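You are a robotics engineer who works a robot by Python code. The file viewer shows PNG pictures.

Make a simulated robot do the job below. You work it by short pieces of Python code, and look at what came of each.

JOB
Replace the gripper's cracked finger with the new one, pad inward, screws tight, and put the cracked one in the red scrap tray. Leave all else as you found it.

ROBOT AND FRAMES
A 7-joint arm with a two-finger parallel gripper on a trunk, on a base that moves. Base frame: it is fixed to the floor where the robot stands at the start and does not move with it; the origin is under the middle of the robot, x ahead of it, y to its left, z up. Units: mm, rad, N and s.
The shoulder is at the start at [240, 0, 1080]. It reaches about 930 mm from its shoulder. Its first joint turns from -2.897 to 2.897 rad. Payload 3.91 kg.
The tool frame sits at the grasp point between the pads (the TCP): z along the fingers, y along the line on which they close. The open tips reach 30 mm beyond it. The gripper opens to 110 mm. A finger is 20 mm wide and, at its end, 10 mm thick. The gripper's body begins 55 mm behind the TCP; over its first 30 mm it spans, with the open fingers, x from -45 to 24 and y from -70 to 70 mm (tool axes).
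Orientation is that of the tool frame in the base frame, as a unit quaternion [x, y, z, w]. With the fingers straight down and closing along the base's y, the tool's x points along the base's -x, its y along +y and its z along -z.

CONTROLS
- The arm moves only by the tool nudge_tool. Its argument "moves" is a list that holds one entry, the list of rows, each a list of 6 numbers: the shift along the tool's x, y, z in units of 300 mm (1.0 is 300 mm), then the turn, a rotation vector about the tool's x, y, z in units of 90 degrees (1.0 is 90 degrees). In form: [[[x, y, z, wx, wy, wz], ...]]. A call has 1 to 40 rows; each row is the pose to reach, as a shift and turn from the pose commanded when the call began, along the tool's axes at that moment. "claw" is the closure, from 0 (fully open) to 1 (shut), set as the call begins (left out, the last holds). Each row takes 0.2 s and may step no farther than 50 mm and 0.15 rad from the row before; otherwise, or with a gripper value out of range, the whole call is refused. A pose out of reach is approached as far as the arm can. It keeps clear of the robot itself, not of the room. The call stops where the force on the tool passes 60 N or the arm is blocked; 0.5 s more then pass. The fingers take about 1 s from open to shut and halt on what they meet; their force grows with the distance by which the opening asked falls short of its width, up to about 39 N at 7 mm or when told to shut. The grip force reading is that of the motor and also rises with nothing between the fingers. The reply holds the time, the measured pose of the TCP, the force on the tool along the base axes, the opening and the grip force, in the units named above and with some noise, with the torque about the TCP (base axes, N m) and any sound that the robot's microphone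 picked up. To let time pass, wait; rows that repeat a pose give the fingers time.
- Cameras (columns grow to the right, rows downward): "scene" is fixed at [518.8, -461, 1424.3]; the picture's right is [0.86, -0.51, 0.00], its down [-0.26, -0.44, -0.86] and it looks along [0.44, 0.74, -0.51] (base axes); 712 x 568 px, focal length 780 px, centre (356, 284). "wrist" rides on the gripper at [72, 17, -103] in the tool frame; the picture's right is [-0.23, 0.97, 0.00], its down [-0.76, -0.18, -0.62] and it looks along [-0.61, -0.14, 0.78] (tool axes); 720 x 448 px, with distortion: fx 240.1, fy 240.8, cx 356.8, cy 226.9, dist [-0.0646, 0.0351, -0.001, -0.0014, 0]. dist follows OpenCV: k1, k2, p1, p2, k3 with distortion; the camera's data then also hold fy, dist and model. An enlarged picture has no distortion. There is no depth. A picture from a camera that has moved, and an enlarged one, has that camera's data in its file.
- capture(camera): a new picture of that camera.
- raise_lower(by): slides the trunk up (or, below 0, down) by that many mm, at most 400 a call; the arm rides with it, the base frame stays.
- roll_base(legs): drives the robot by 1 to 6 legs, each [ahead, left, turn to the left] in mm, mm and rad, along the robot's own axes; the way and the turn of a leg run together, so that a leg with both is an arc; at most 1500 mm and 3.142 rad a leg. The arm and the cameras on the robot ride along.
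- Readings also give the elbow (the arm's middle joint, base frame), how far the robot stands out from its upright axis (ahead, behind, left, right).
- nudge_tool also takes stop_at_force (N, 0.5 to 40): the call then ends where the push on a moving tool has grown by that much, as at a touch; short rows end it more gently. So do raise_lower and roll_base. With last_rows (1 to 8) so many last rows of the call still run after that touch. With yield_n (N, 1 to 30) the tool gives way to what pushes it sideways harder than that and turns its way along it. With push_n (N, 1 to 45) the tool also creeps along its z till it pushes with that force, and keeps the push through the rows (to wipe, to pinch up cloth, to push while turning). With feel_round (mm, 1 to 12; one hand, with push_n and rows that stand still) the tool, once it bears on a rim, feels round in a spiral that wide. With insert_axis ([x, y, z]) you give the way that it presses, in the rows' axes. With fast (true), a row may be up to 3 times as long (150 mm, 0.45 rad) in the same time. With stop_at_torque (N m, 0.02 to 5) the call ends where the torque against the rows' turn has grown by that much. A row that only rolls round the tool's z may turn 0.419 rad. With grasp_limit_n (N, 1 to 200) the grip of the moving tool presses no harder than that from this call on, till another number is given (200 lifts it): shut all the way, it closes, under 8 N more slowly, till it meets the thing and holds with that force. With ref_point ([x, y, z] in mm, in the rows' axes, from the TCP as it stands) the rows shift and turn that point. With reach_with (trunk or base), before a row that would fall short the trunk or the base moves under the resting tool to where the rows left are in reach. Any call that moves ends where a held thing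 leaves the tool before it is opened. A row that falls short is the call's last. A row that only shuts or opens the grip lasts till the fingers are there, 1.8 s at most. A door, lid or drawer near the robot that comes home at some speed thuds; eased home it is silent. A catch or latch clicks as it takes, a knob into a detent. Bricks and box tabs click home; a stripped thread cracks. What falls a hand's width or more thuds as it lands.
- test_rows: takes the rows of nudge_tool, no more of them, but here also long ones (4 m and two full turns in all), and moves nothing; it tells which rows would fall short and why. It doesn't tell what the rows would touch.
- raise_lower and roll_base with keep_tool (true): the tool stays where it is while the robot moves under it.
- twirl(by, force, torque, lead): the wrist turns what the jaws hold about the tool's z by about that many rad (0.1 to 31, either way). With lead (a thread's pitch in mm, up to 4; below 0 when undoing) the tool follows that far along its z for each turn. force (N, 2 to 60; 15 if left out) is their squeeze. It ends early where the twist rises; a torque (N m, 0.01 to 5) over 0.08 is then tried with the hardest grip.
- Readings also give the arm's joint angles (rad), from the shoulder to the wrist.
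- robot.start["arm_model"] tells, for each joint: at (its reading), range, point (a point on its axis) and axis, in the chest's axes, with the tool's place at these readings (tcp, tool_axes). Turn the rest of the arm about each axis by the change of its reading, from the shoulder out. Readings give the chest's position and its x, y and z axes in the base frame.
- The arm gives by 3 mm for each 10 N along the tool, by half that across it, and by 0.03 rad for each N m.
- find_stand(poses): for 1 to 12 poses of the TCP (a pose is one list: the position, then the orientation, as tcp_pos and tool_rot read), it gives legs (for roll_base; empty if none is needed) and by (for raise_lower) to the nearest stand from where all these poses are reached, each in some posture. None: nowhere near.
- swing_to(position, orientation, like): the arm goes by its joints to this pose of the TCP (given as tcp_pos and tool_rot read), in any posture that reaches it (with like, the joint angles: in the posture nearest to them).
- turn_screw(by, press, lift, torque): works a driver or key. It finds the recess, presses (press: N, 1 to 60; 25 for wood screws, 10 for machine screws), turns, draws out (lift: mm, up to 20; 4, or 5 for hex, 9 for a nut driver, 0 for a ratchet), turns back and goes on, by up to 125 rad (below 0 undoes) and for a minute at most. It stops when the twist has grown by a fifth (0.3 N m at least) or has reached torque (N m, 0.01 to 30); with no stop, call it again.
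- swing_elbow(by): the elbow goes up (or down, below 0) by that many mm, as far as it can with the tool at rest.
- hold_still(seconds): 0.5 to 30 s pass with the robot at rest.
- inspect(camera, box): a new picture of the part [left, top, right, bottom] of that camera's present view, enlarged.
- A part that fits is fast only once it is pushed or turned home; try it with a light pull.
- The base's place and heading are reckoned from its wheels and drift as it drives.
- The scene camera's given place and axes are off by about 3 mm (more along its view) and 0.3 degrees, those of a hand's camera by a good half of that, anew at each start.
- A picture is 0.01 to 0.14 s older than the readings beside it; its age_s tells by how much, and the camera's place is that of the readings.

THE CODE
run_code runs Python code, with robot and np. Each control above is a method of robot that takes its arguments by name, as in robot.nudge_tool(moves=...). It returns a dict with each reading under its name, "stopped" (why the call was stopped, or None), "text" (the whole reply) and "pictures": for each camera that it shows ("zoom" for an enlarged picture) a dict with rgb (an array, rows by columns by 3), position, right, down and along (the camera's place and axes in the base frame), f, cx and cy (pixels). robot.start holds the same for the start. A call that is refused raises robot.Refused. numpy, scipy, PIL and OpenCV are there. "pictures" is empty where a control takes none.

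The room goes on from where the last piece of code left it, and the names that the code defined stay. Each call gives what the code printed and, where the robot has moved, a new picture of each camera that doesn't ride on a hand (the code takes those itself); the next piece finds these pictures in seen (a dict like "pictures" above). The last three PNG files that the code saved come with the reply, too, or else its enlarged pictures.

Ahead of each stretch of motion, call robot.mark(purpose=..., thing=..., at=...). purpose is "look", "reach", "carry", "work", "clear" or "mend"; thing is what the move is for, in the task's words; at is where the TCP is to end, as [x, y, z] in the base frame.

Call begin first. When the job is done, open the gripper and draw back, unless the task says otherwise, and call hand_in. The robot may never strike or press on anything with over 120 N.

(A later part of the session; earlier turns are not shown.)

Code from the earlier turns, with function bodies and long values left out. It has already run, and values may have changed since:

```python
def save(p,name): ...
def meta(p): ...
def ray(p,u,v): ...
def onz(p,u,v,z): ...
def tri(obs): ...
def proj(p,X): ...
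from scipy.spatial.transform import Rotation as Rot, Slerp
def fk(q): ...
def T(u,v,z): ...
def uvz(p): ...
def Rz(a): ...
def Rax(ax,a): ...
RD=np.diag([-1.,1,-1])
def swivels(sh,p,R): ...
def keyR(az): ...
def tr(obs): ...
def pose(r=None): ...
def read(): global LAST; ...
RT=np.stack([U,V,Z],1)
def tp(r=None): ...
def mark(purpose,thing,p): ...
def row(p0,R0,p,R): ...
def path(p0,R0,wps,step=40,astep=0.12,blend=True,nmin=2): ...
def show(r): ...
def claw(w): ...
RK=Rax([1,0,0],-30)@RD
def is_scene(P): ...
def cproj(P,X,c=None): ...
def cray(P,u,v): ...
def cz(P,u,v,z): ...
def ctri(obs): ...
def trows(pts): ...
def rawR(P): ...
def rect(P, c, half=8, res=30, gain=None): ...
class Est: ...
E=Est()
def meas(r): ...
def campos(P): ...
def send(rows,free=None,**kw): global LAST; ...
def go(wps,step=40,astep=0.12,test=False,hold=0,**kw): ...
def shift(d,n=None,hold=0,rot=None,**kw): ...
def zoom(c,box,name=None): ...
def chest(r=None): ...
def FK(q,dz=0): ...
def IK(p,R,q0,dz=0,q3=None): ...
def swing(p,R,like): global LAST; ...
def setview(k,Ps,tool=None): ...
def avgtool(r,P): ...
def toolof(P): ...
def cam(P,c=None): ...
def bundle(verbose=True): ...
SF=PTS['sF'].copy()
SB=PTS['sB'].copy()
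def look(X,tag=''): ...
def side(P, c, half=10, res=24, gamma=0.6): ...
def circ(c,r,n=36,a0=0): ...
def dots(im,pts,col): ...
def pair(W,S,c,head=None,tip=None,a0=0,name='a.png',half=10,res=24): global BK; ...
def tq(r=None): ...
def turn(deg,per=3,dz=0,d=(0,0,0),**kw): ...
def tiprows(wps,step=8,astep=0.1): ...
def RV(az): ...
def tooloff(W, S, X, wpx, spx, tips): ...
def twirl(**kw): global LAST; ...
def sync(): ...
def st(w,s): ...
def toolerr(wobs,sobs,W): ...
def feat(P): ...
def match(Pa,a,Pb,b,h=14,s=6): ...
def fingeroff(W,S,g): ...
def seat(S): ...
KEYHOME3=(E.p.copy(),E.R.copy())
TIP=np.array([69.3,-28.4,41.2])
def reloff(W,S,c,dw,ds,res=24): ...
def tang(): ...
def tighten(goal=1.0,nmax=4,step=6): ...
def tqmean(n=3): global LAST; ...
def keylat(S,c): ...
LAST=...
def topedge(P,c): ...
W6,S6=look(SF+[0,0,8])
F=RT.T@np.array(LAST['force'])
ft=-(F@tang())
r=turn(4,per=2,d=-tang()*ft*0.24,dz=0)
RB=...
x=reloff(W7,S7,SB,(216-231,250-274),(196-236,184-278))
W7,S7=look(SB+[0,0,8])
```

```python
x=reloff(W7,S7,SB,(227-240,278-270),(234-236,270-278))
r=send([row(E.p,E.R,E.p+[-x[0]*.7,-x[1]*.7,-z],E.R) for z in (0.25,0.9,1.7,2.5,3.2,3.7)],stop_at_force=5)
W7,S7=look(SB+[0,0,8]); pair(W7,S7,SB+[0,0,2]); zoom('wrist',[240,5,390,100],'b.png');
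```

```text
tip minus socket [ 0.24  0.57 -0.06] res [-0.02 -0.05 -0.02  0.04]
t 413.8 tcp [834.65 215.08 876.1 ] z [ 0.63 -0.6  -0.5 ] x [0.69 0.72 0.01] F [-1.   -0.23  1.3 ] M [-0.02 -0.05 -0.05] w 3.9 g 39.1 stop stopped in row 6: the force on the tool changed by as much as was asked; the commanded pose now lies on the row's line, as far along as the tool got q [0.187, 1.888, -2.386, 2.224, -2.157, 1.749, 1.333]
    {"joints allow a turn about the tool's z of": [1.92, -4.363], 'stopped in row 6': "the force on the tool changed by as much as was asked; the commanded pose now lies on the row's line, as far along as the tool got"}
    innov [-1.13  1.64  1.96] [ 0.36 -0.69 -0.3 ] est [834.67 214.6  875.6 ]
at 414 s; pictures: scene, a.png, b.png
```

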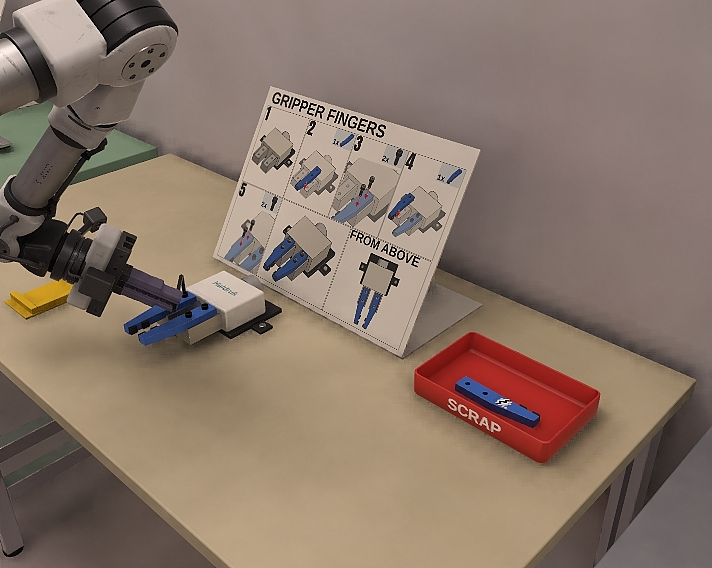

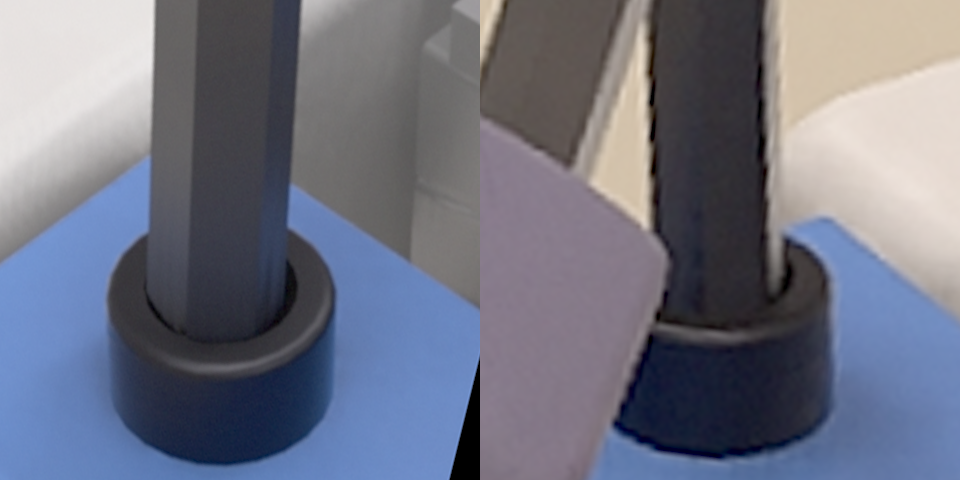

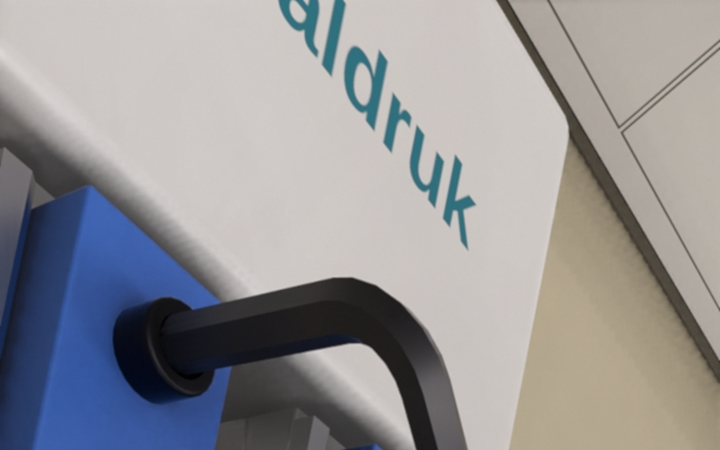

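```python
mark('mend','rear screw',E.p+[0,0,-2])
c=E.p+E.R@TIP; rows=[]
for k,z in ((.5,0),(1,0.1),(1,0.7),(1,1.5),(1,2.2),(1,2.8)):
    R=Rot.from_rotvec(np.radians([-0.2,1.5,0])*k).as_matrix()@E.R; rows.append(row(E.p,E.R,c+[-0.3*k,0,-z]-R@TIP,R))
r=send(rows,stop_at_force=5)
W7,S7=look(SB+[0,0,8]); pair(W7,S7,SB+[0,0,2]); zoom('wrist',[240,5,390,100],'b.png');
```

```text
t 415.2 tcp [835.37 215.08 876.3 ] z [ 0.62 -0.6  -0.51] x [ 0.69  0.72 -0.01] F [ 0.61 -1.12  2.4 ] M [ 0.07 -0.2  -0.07] w 3.8 g 38.6 stop None q [0.19, 1.892, -2.377, 2.218, -2.14, 1.731, 1.302]
    {"joints allow a turn about the tool's z of": [1.92, -4.363]}
    innov [-0.11  0.66  1.21] [0.03 0.22 0.05] est [835.5  215.09 875.19]
at 415 s; pictures: scene, a.png, b.png
```

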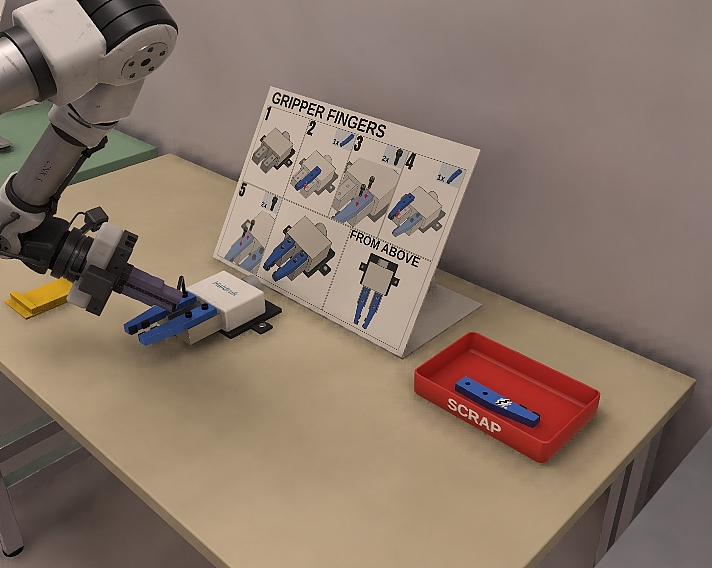

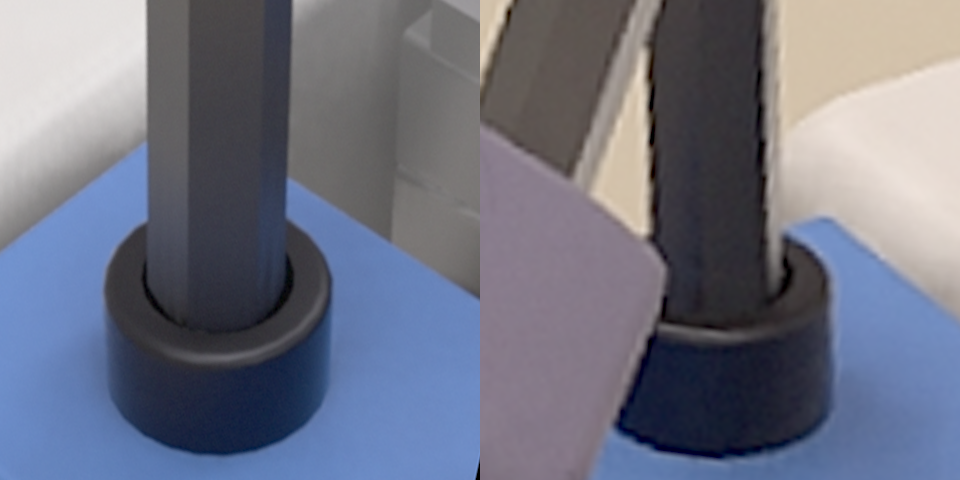

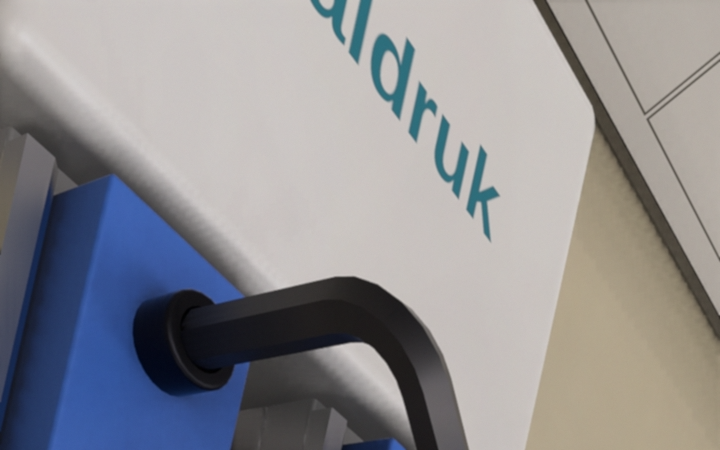

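```python
E.n=6
mark('work','rear screw',SB+[0,0,-4]-Rz(-38)@RB@TIP)
r=turn(-16,per=2.5,d=tang()*1.9)
if 0.4<tq(r)[2]<1.0: tighten(goal=1.12,nmax=2,step=11)
W7,S7=look(SB+[0,0,8]); pair(W7,S7,SB+[0,0,2]); zoom('wrist',[240,5,390,100],'b.png');
```

```text
t 417.0 tcp [829.11 230.44 874.3 ] z [ 0.44 -0.75 -0.5 ] x [ 0.86  0.51 -0.01] F [ 5.78 -6.99  6.2 ] M [-0.22 -0.16  0.24] w 3.8 g 39.1 stop None q [0.141, 1.815, -2.295, 2.058, -1.899, 1.85, 1.375]
    {"joints allow a turn about the tool's z of": [1.571, -4.363]}
    innov [ 2.15 -3.97 -1.11] [-0.86  0.03  0.59] est [827.14 234.52 875.03]
    torque at tip [-0.01  0.55  0.83] az -60.04045725432586
t 418.5 tcp [826.62 244.8  875.8 ] z [ 0.28 -0.82 -0.5 ] x [ 0.94  0.33 -0.02] F [  4.48 -11.09   1.9 ] M [-0.32  0.11  0.05] w 3.8 g 38.7 stop None q [0.079, 1.806, -2.288, 1.929, -1.705, 1.864, 1.44]
    {"joints allow a turn about the tool's z of": [1.571, -4.363]}
    innov [ 1.88 -4.38 -0.08] [-0.86  0.28  0.31] est [825.13 248.26 875.02]
    torque at tip [0.18 0.47 0.86] az -71.04220528949102
t 420.1 tcp [827.46 258.82 874.5 ] z [ 0.12 -0.86 -0.5 ] x [ 0.99  0.15 -0.02] F [  3.5  -10.18   4.7 ] M [-0.29  0.1   0.11] w 3.8 g 39.0 stop None q [0.019, 1.799, -2.304, 1.787, -1.532, 1.864, 1.489]
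    {"joints allow a turn about the tool's z of": [1.396, -4.363]}
    innov [ 1.67 -4.07 -0.8 ] [-0.86  0.34  0.37] est [825.97 261.88 874.92]
    torque at tip [0.23 0.61 0.8 ] az -82.02988341753802
t: 420.1
tcp_pos: [722.4, 479.4, 874.5]
tool_rot: [0.844, 0.191, 0.1, 0.491]
force: [6.2, -8.8, 4.7]
moment: [-0.31, 0.01, 0.11]
gripper_width: 3.8
grip_force: 39.0
joint angles: [0.019, 1.799, -2.304, 1.787, -1.532, 1.864, 1.489]
elbow: [705.5, 379.9, 1219.8]
joints allow a turn about the tool's z of: [1.396, -4.363]
trunk travel left (down, up): [-677.0, 5.0]
robot x, y, heading: [136.7, 196.6, 0.277]
stands out: [726.0, 340.0, 340.0, 340.0]
chest position: [272.5, 237.5, 1162.2]
chest axes: [[0.9618, 0.2738, 0.0001], [-0.2738, 0.9618, 0.0008], [0.0001, -0.0008, 1.0]]
at 420 s; pictures: scene, a.png, b.png
```

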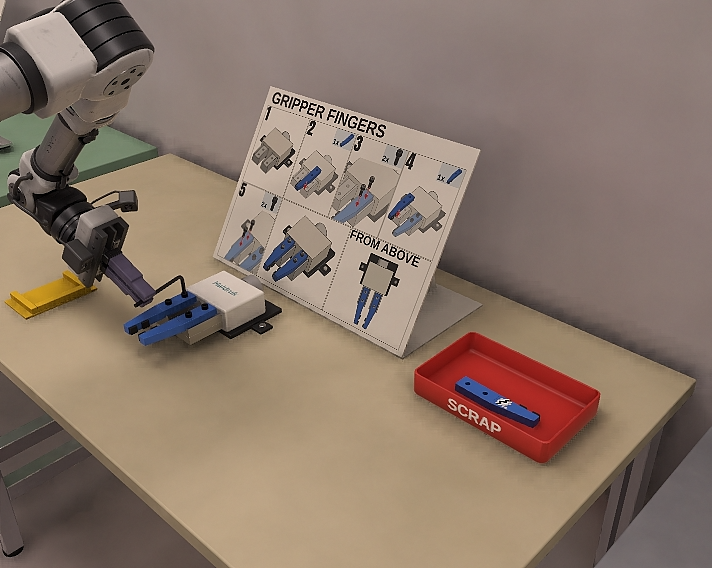

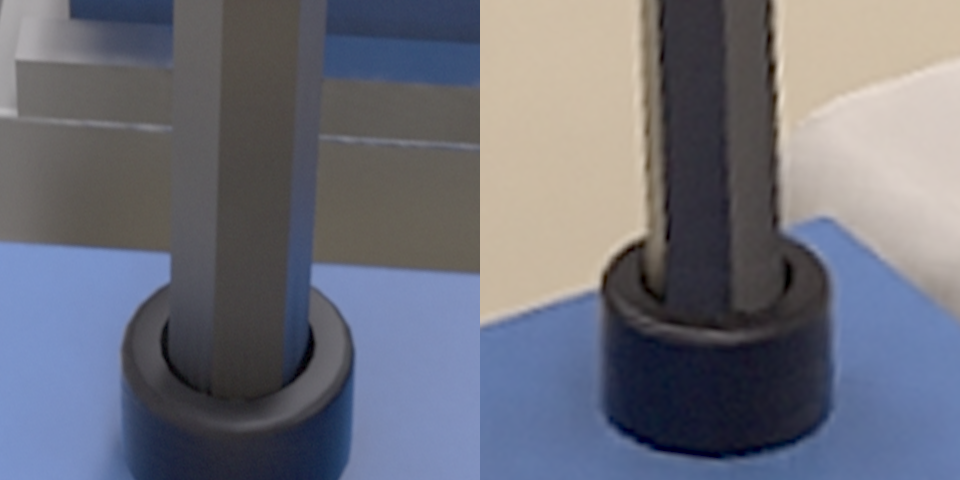

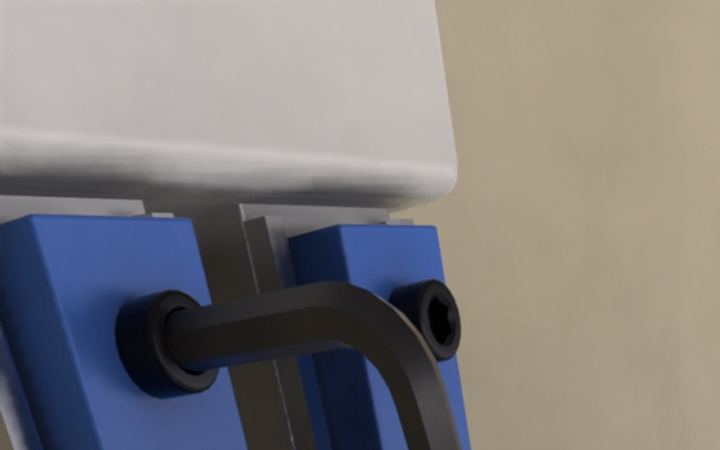

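```python
shift(tang()*1.2,n=4,hold=2); print(tq(),tq({'force':LAST['mean force'],'moment':LAST['moment']}))
```

```text
t 421.4 tcp [827.4  258.95 874.4 ] z [ 0.12 -0.86 -0.5 ] x [ 0.99  0.15 -0.02] F [  3.8  -13.08   4.  ] M [-0.27  0.04  0.07] w 3.8 g 39.3 stop None q [0.019, 1.798, -2.304, 1.787, -1.531, 1.866, 1.491]
    {'mean force': [6.86, -10.9, 4.21], "joints allow a turn about the tool's z of": [1.396, -4.363]}
    innov [ 1.55 -4.58 -0.83] [-0.81  0.17  0.2 ] est [826.   262.5  874.82]
[0.38 0.51 0.96] [0.35 0.51 0.91]
at 421 s; pictures: scene
```

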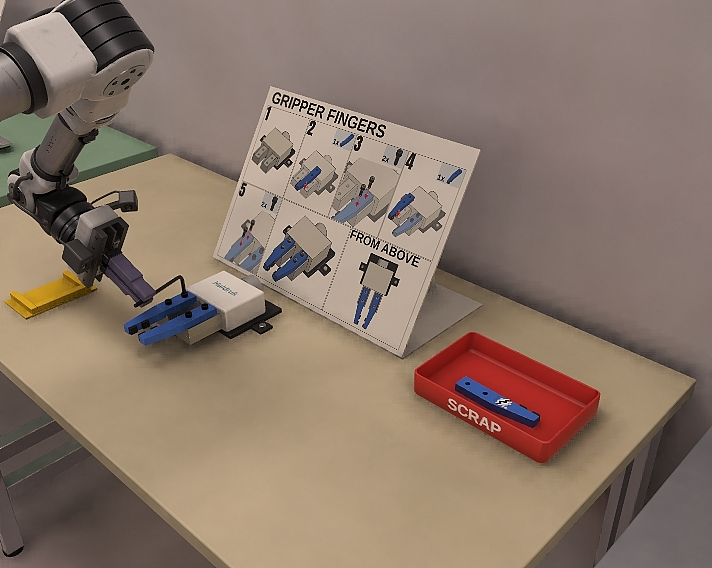

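```python
r=turn(-3,per=0.75,d=tang()*0.5); print([l for l in r['text'].split('\n') if 'sound' in l or 'heard' in l])
```

```text
t 422.5 tcp [828.13 262.9  875.2 ] z [ 0.07 -0.86 -0.5 ] x [ 1.    0.09 -0.02] F [  1.57 -15.03   2.8 ] M [-0.3   0.23  0.06] w 3.8 g 39.2 stop None q [0.016, 1.787, -2.293, 1.745, -1.491, 1.878, 1.497]
    {"joints allow a turn about the tool's z of": [1.396, -4.363]}
    innov [ 1.63 -3.74  0.34] [-0.38  0.68  0.02] est [826.81 266.23 874.86]
    torque at tip [0.44 0.52 1.1 ] az -85.07538270096502
[]
at 422 s; pictures: scene
```

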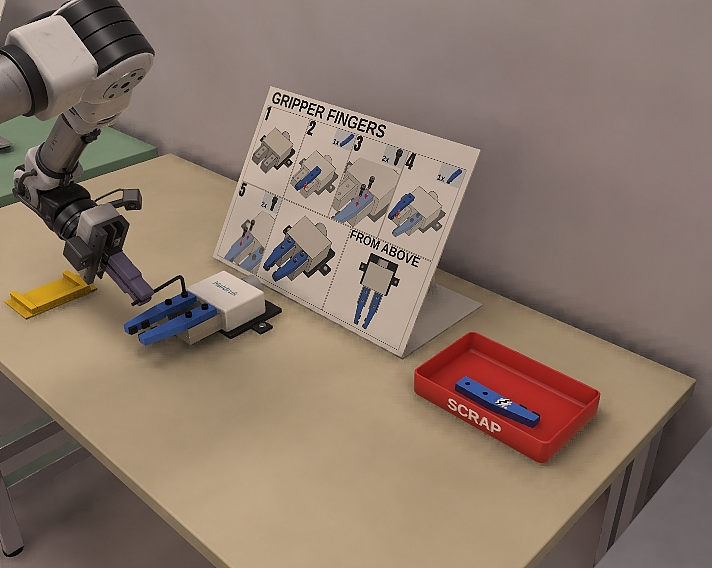

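```python
F=RT.T@np.array(LAST['force']); ft=-(F@tang())
r=turn(3.5,per=1.8,d=-tang()*ft*0.29,dz=0.1)
hp,hR=KEYHOME3
Rm=Rax([1,0,0],-42)@RD@Rz(88)
wps=[(E.p+[0,0,45],E.R),(np.array([825,390,940]),Rm),(hp+[0,0,45],RK),(hp+[0,0,8],RK)]
rows=[row(E.p,E.R,E.p+[0,0,z],E.R) for z in (1.5,5)]+[row(E.p,E.R,p,R) for p,R in path(E.p,E.R,wps,40,.14)]
t=robot.test_rows(moves=[rows])['text']; print(len(rows),t, np.array([p+R@TIP for p,R in path(E.p,E.R,wps,40,.14)])[::3])
if np.linalg.norm(r['force'])<6 and t.startswith('every'):
    mark('carry','hex key',hp); send(rows)
    zoom('wrist',[240,5,390,100],'a.png'); zoom('scene',[0,235,120,331],'b.png')
```

```text
t 423.3 tcp [826.28 260.1  875.2 ] z [ 0.12 -0.86 -0.5 ] x [ 0.99  0.15 -0.01] F [ 2.2  -2.83  0.9 ] M [-0.06 -0.1  -0.11] w 3.8 g 39.0 stop None q [0.021, 1.801, -2.3, 1.792, -1.532, 1.859, 1.497]
    {"joints allow a turn about the tool's z of": [1.396, -4.363]}
    innov [-0.74  2.79 -1.15] [-0.13 -0.06 -0.28] est [826.33 257.89 874.82]
    torque at tip [0.08 0.08 0.07] az -81.60757449842197
28 every row is in reach [[897.47 247.49 842.26]
 [885.08 285.26 861.86]
 [859.01 334.87 852.05]
 [826.91 377.95 852.4 ]
 [794.13 412.85 862.19]
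 [770.89 431.09 854.27]
 [755.79 441.92 848.89]
 [751.33 448.77 844.98]
 [755.52 453.53 816.32]]
t 429.3 tcp [822.87 502.16 826.6 ] z [-0.   -0.49 -0.87] x [-1.  0.  0.] F [-0.37 -0.2  -1.1 ] M [-0.01 -0.04 -0.02] w 3.8 g 39.0 stop None q [-0.271, 1.574, -2.014, 1.269, -1.459, 1.663, -1.634]
    {"joints allow a turn about the tool's z of": [4.712, -1.222]}
    innov [-2.3   3.52  0.35] [ 0.56  0.19 -0.09] est [824.53 499.17 825.85]
at 429 s; pictures: scene, a.png, b.png
```

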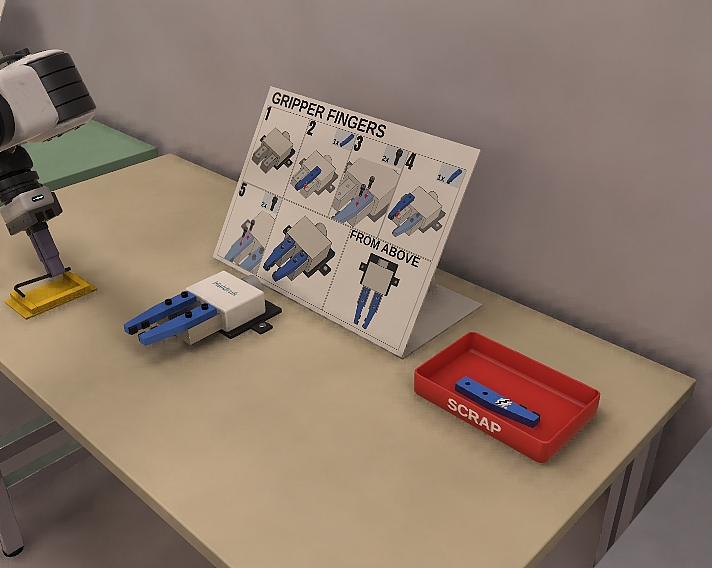

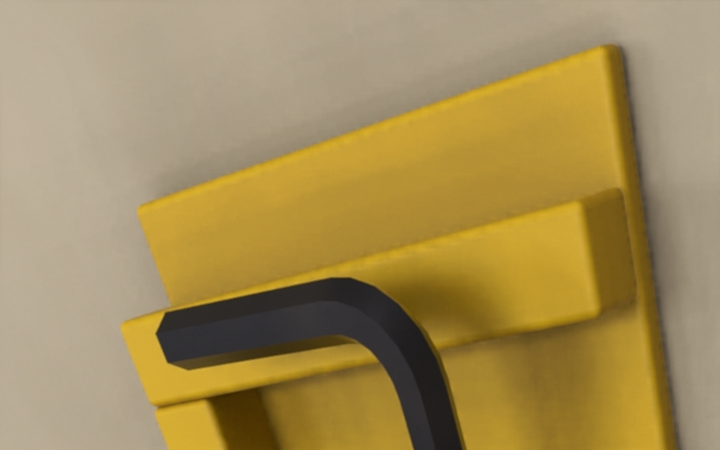

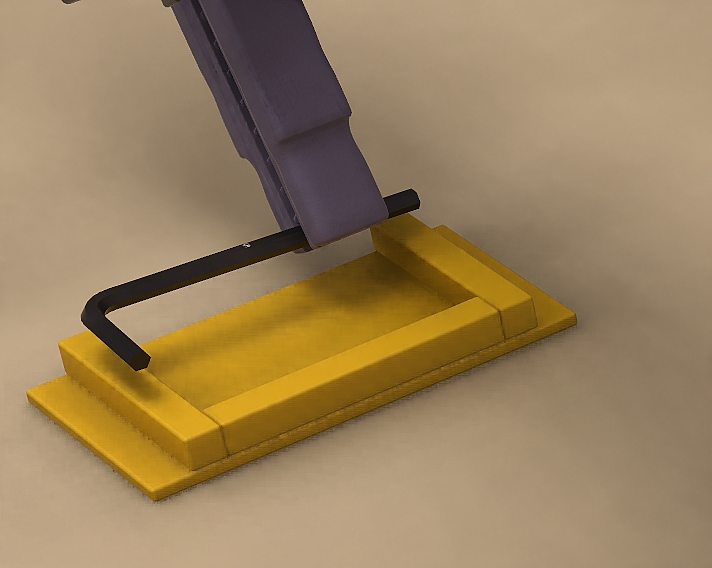

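```python
G=np.array([0,0,26.]); c=E.p+E.R@G; rows=[]
for k,z in ((.4,1),(.8,3),(1,5),(1,6.5),(1,7.5),(1,8.3),(1,9)):
    R=Rot.from_rotvec(np.radians([-0.5,0,0])*k).as_matrix()@E.R@Rax([0,1,0],-3.2*k); rows.append(row(E.p,E.R,c+[2.6*k,-3.5*k,-z]-R@G,R))
r=send(rows,stop_at_force=2.5)
zoom('wrist',[240,5,390,100],'a.png'); zoom('scene',[0,235,120,331],'b.png');
```

```text
t 431.2 tcp [825.7  497.91 818.9 ] z [ 0.06 -0.51 -0.86] x [-1.   -0.03 -0.05] F [-0.34 -0.11  0.1 ] M [-0.05  0.06 -0.03] w 3.6 g 39.3 stop stopped in row 7: the force on the tool changed by as much as was asked; the commanded pose now lies on the row's line, as far along as the tool got q [-0.274, 1.578, -2.044, 1.297, -1.503, 1.646, -1.611]
    {"joints allow a turn about the tool's z of": [4.712, -1.396], 'stopped in row 7': "the force on the tool changed by as much as was asked; the commanded pose now lies on the row's line, as far along as the tool got"}
    innov [-0.64  2.1   1.7 ] [ 0.01 -0.03 -0.06] est [825.03 497.94 818.4 ]
at 431 s; pictures: scene, a.png, b.png
```

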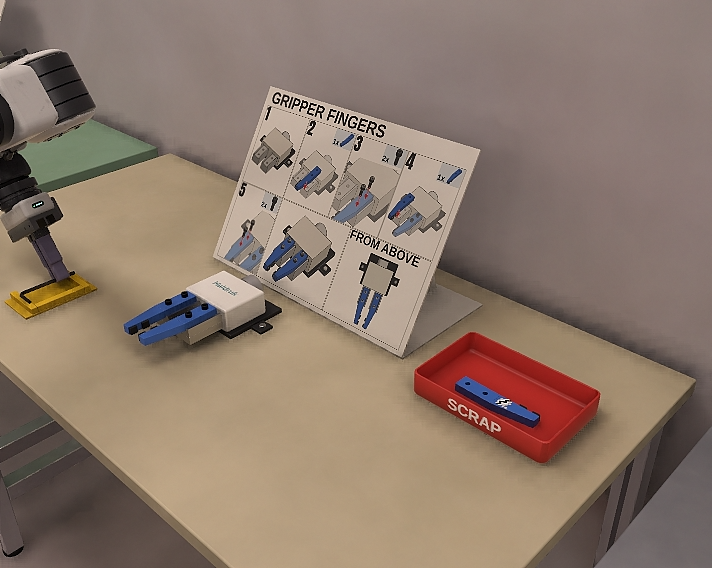

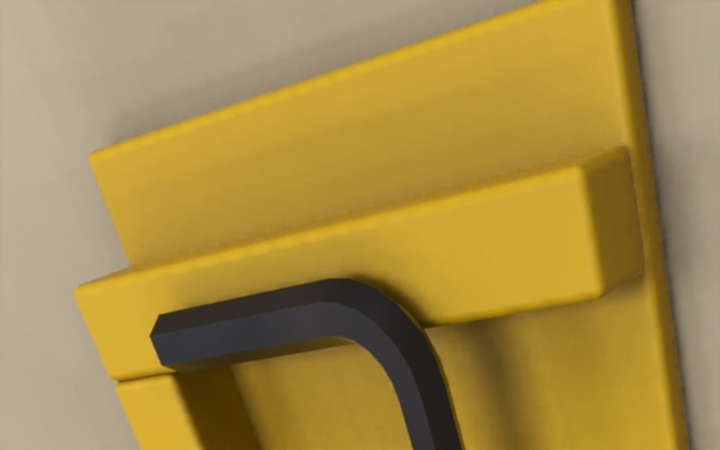

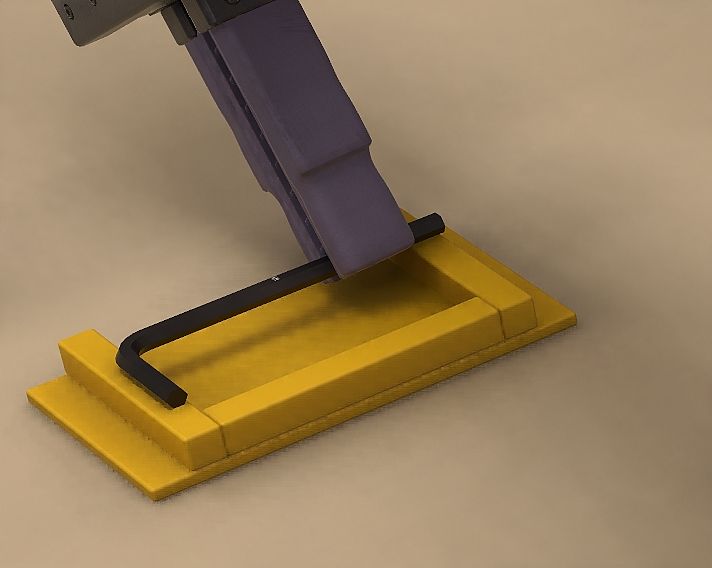

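```python
shift([-2,0.3,0.2],n=2)
pE=np.array([770,480,960.])
mark('clear','hex key',pE)
r=send(trows([(0,0,0)]),claw=claw(13))
if r['grip_force']<3:
    go([(E.p-E.R[:,2]*35,E.R)],step=25)
    go([(pE,RD)],claw=0.0)
zoom('scene',[0,235,120,331],'a.png'); Sf=zoom('scene',[115,270,235,366],'b.png'); seat(Sf); zoom('scene',[400,310,620,480],'c.png');
```

```text
t 431.8 tcp [824.38 497.67 818.7 ] z [ 0.06 -0.51 -0.86] x [-1.   -0.03 -0.05] F [0.22 0.04 1.  ] M [-0.05  0.04  0.03] w 3.6 g 39.0 stop None q [-0.272, 1.578, -2.042, 1.306, -1.503, 1.646, -1.604]
    {"joints allow a turn about the tool's z of": [4.712, -1.396]}
    innov [-0.2  -0.51  0.11] [ 0.04 -0.04  0.01] est [822.94 497.99 818.65]
t 432.6 tcp [824.31 497.79 818.5 ] z [ 0.06 -0.51 -0.86] x [-1.   -0.03 -0.05] F [-0.07  0.12  0.3 ] M [-0.01  0.01  0.01] w 12.8 g 0.2 stop None q [-0.272, 1.578, -2.042, 1.306, -1.503, 1.646, -1.604]
    {'mean force': [0.23, 0.39, 0.77], "joints allow a turn about the tool's z of": [4.712, -1.396]}
    innov [-0.12 -0.13 -0.1 ] [ 0.02 -0.01  0.02] est [822.9  497.94 818.62]
t 433.7 tcp [821.31 515.43 849.8 ] z [ 0.06 -0.51 -0.86] x [-1.   -0.03 -0.05] F [-0.8 -0.6 -0.1] M [-0.01  0.   -0.02] w 12.8 g 0.0 stop None q [-0.3, 1.614, -2.009, 1.286, -1.468, 1.693, -1.611]
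    {"joints allow a turn about the tool's z of": [4.712, -1.396]}
    innov [-0.63 -0.63  0.71] [0.09 0.02 0.05] est [820.79 515.47 848.94]
t 435.3 tcp [770.85 480.1  962.1 ] z [ 0.  0. -1.] x [-1.  0.  0.] F [-0.71  0.42  0.1 ] M [ 0.02  0.02 -0.01] w 110.1 g 0.1 stop None q [0.169, 1.761, -1.696, 1.897, -1.426, 1.393, -1.44]
    {"joints allow a turn about the tool's z of": [4.538, -1.571]}
    innov [0.62 0.23 1.92] [ 0.01  0.06 -0.17] est [770.12 480.05 960.38]
finger vs original, px (4.2 px/mm): [[0.5, -1.2], [0.4, -0.7], [1.0, -0.8], [0.0, -0.3], [1.5, -0.1], [2.3, -0.8]]
at 435 s; pictures: scene, a.png, b.png, c.png
```

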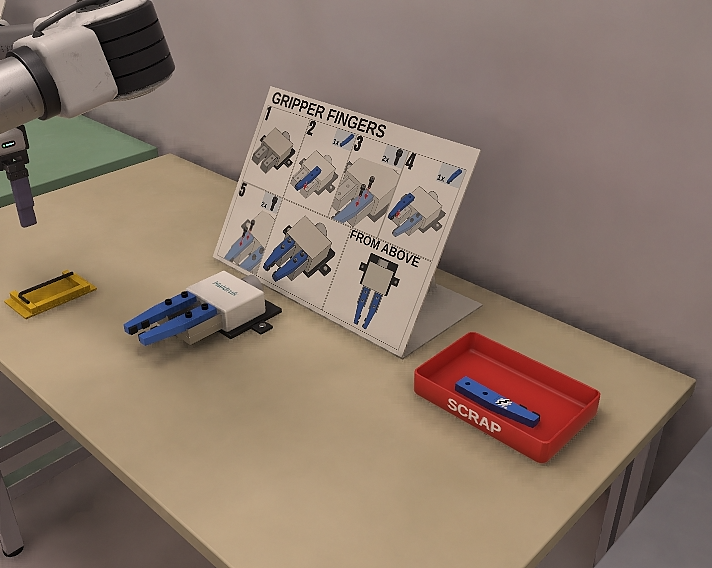

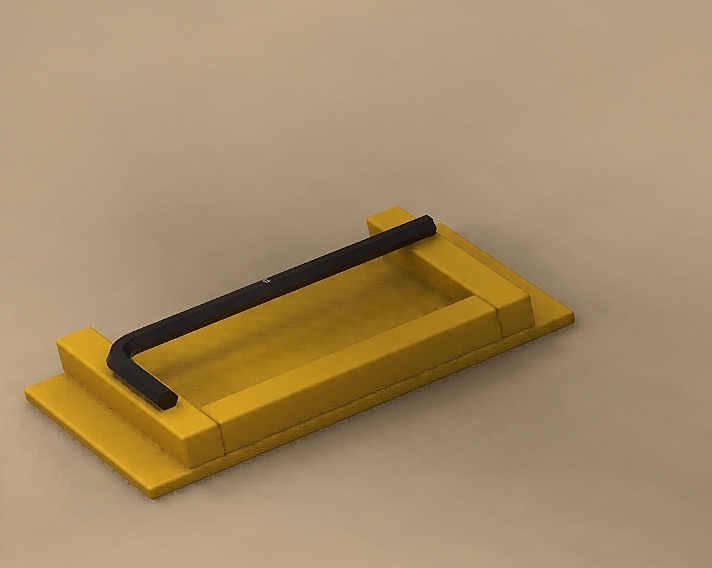

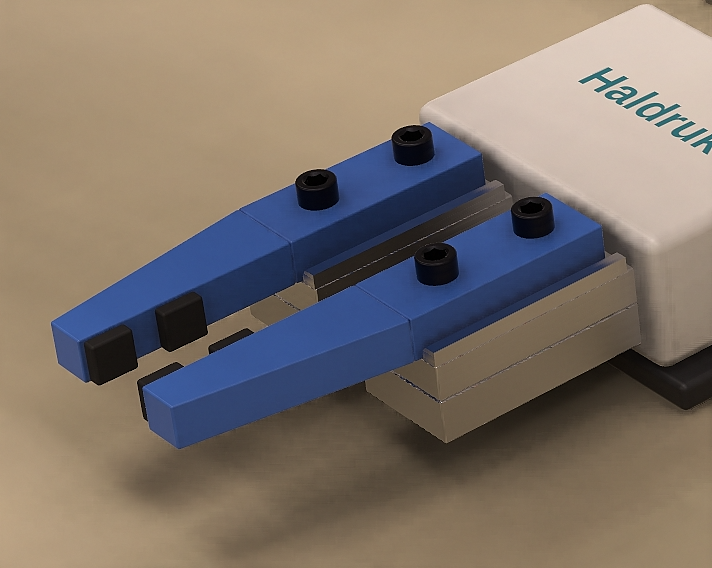

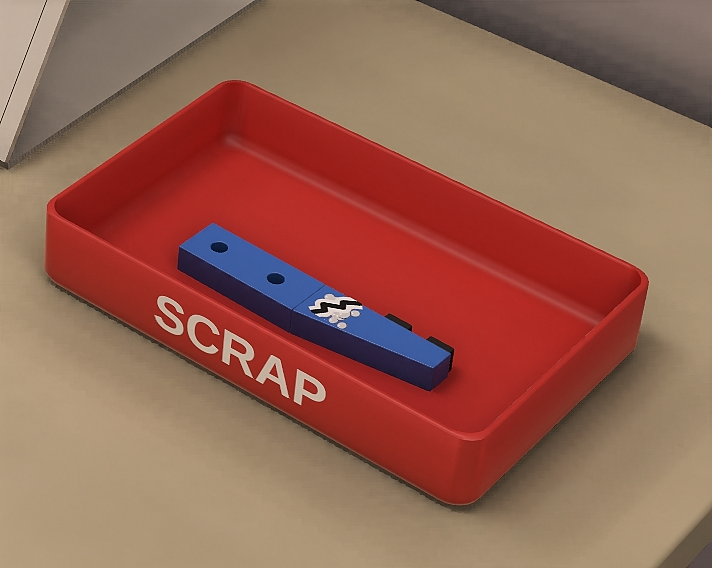

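Request:
hand_in()

```text
Handed in.
```

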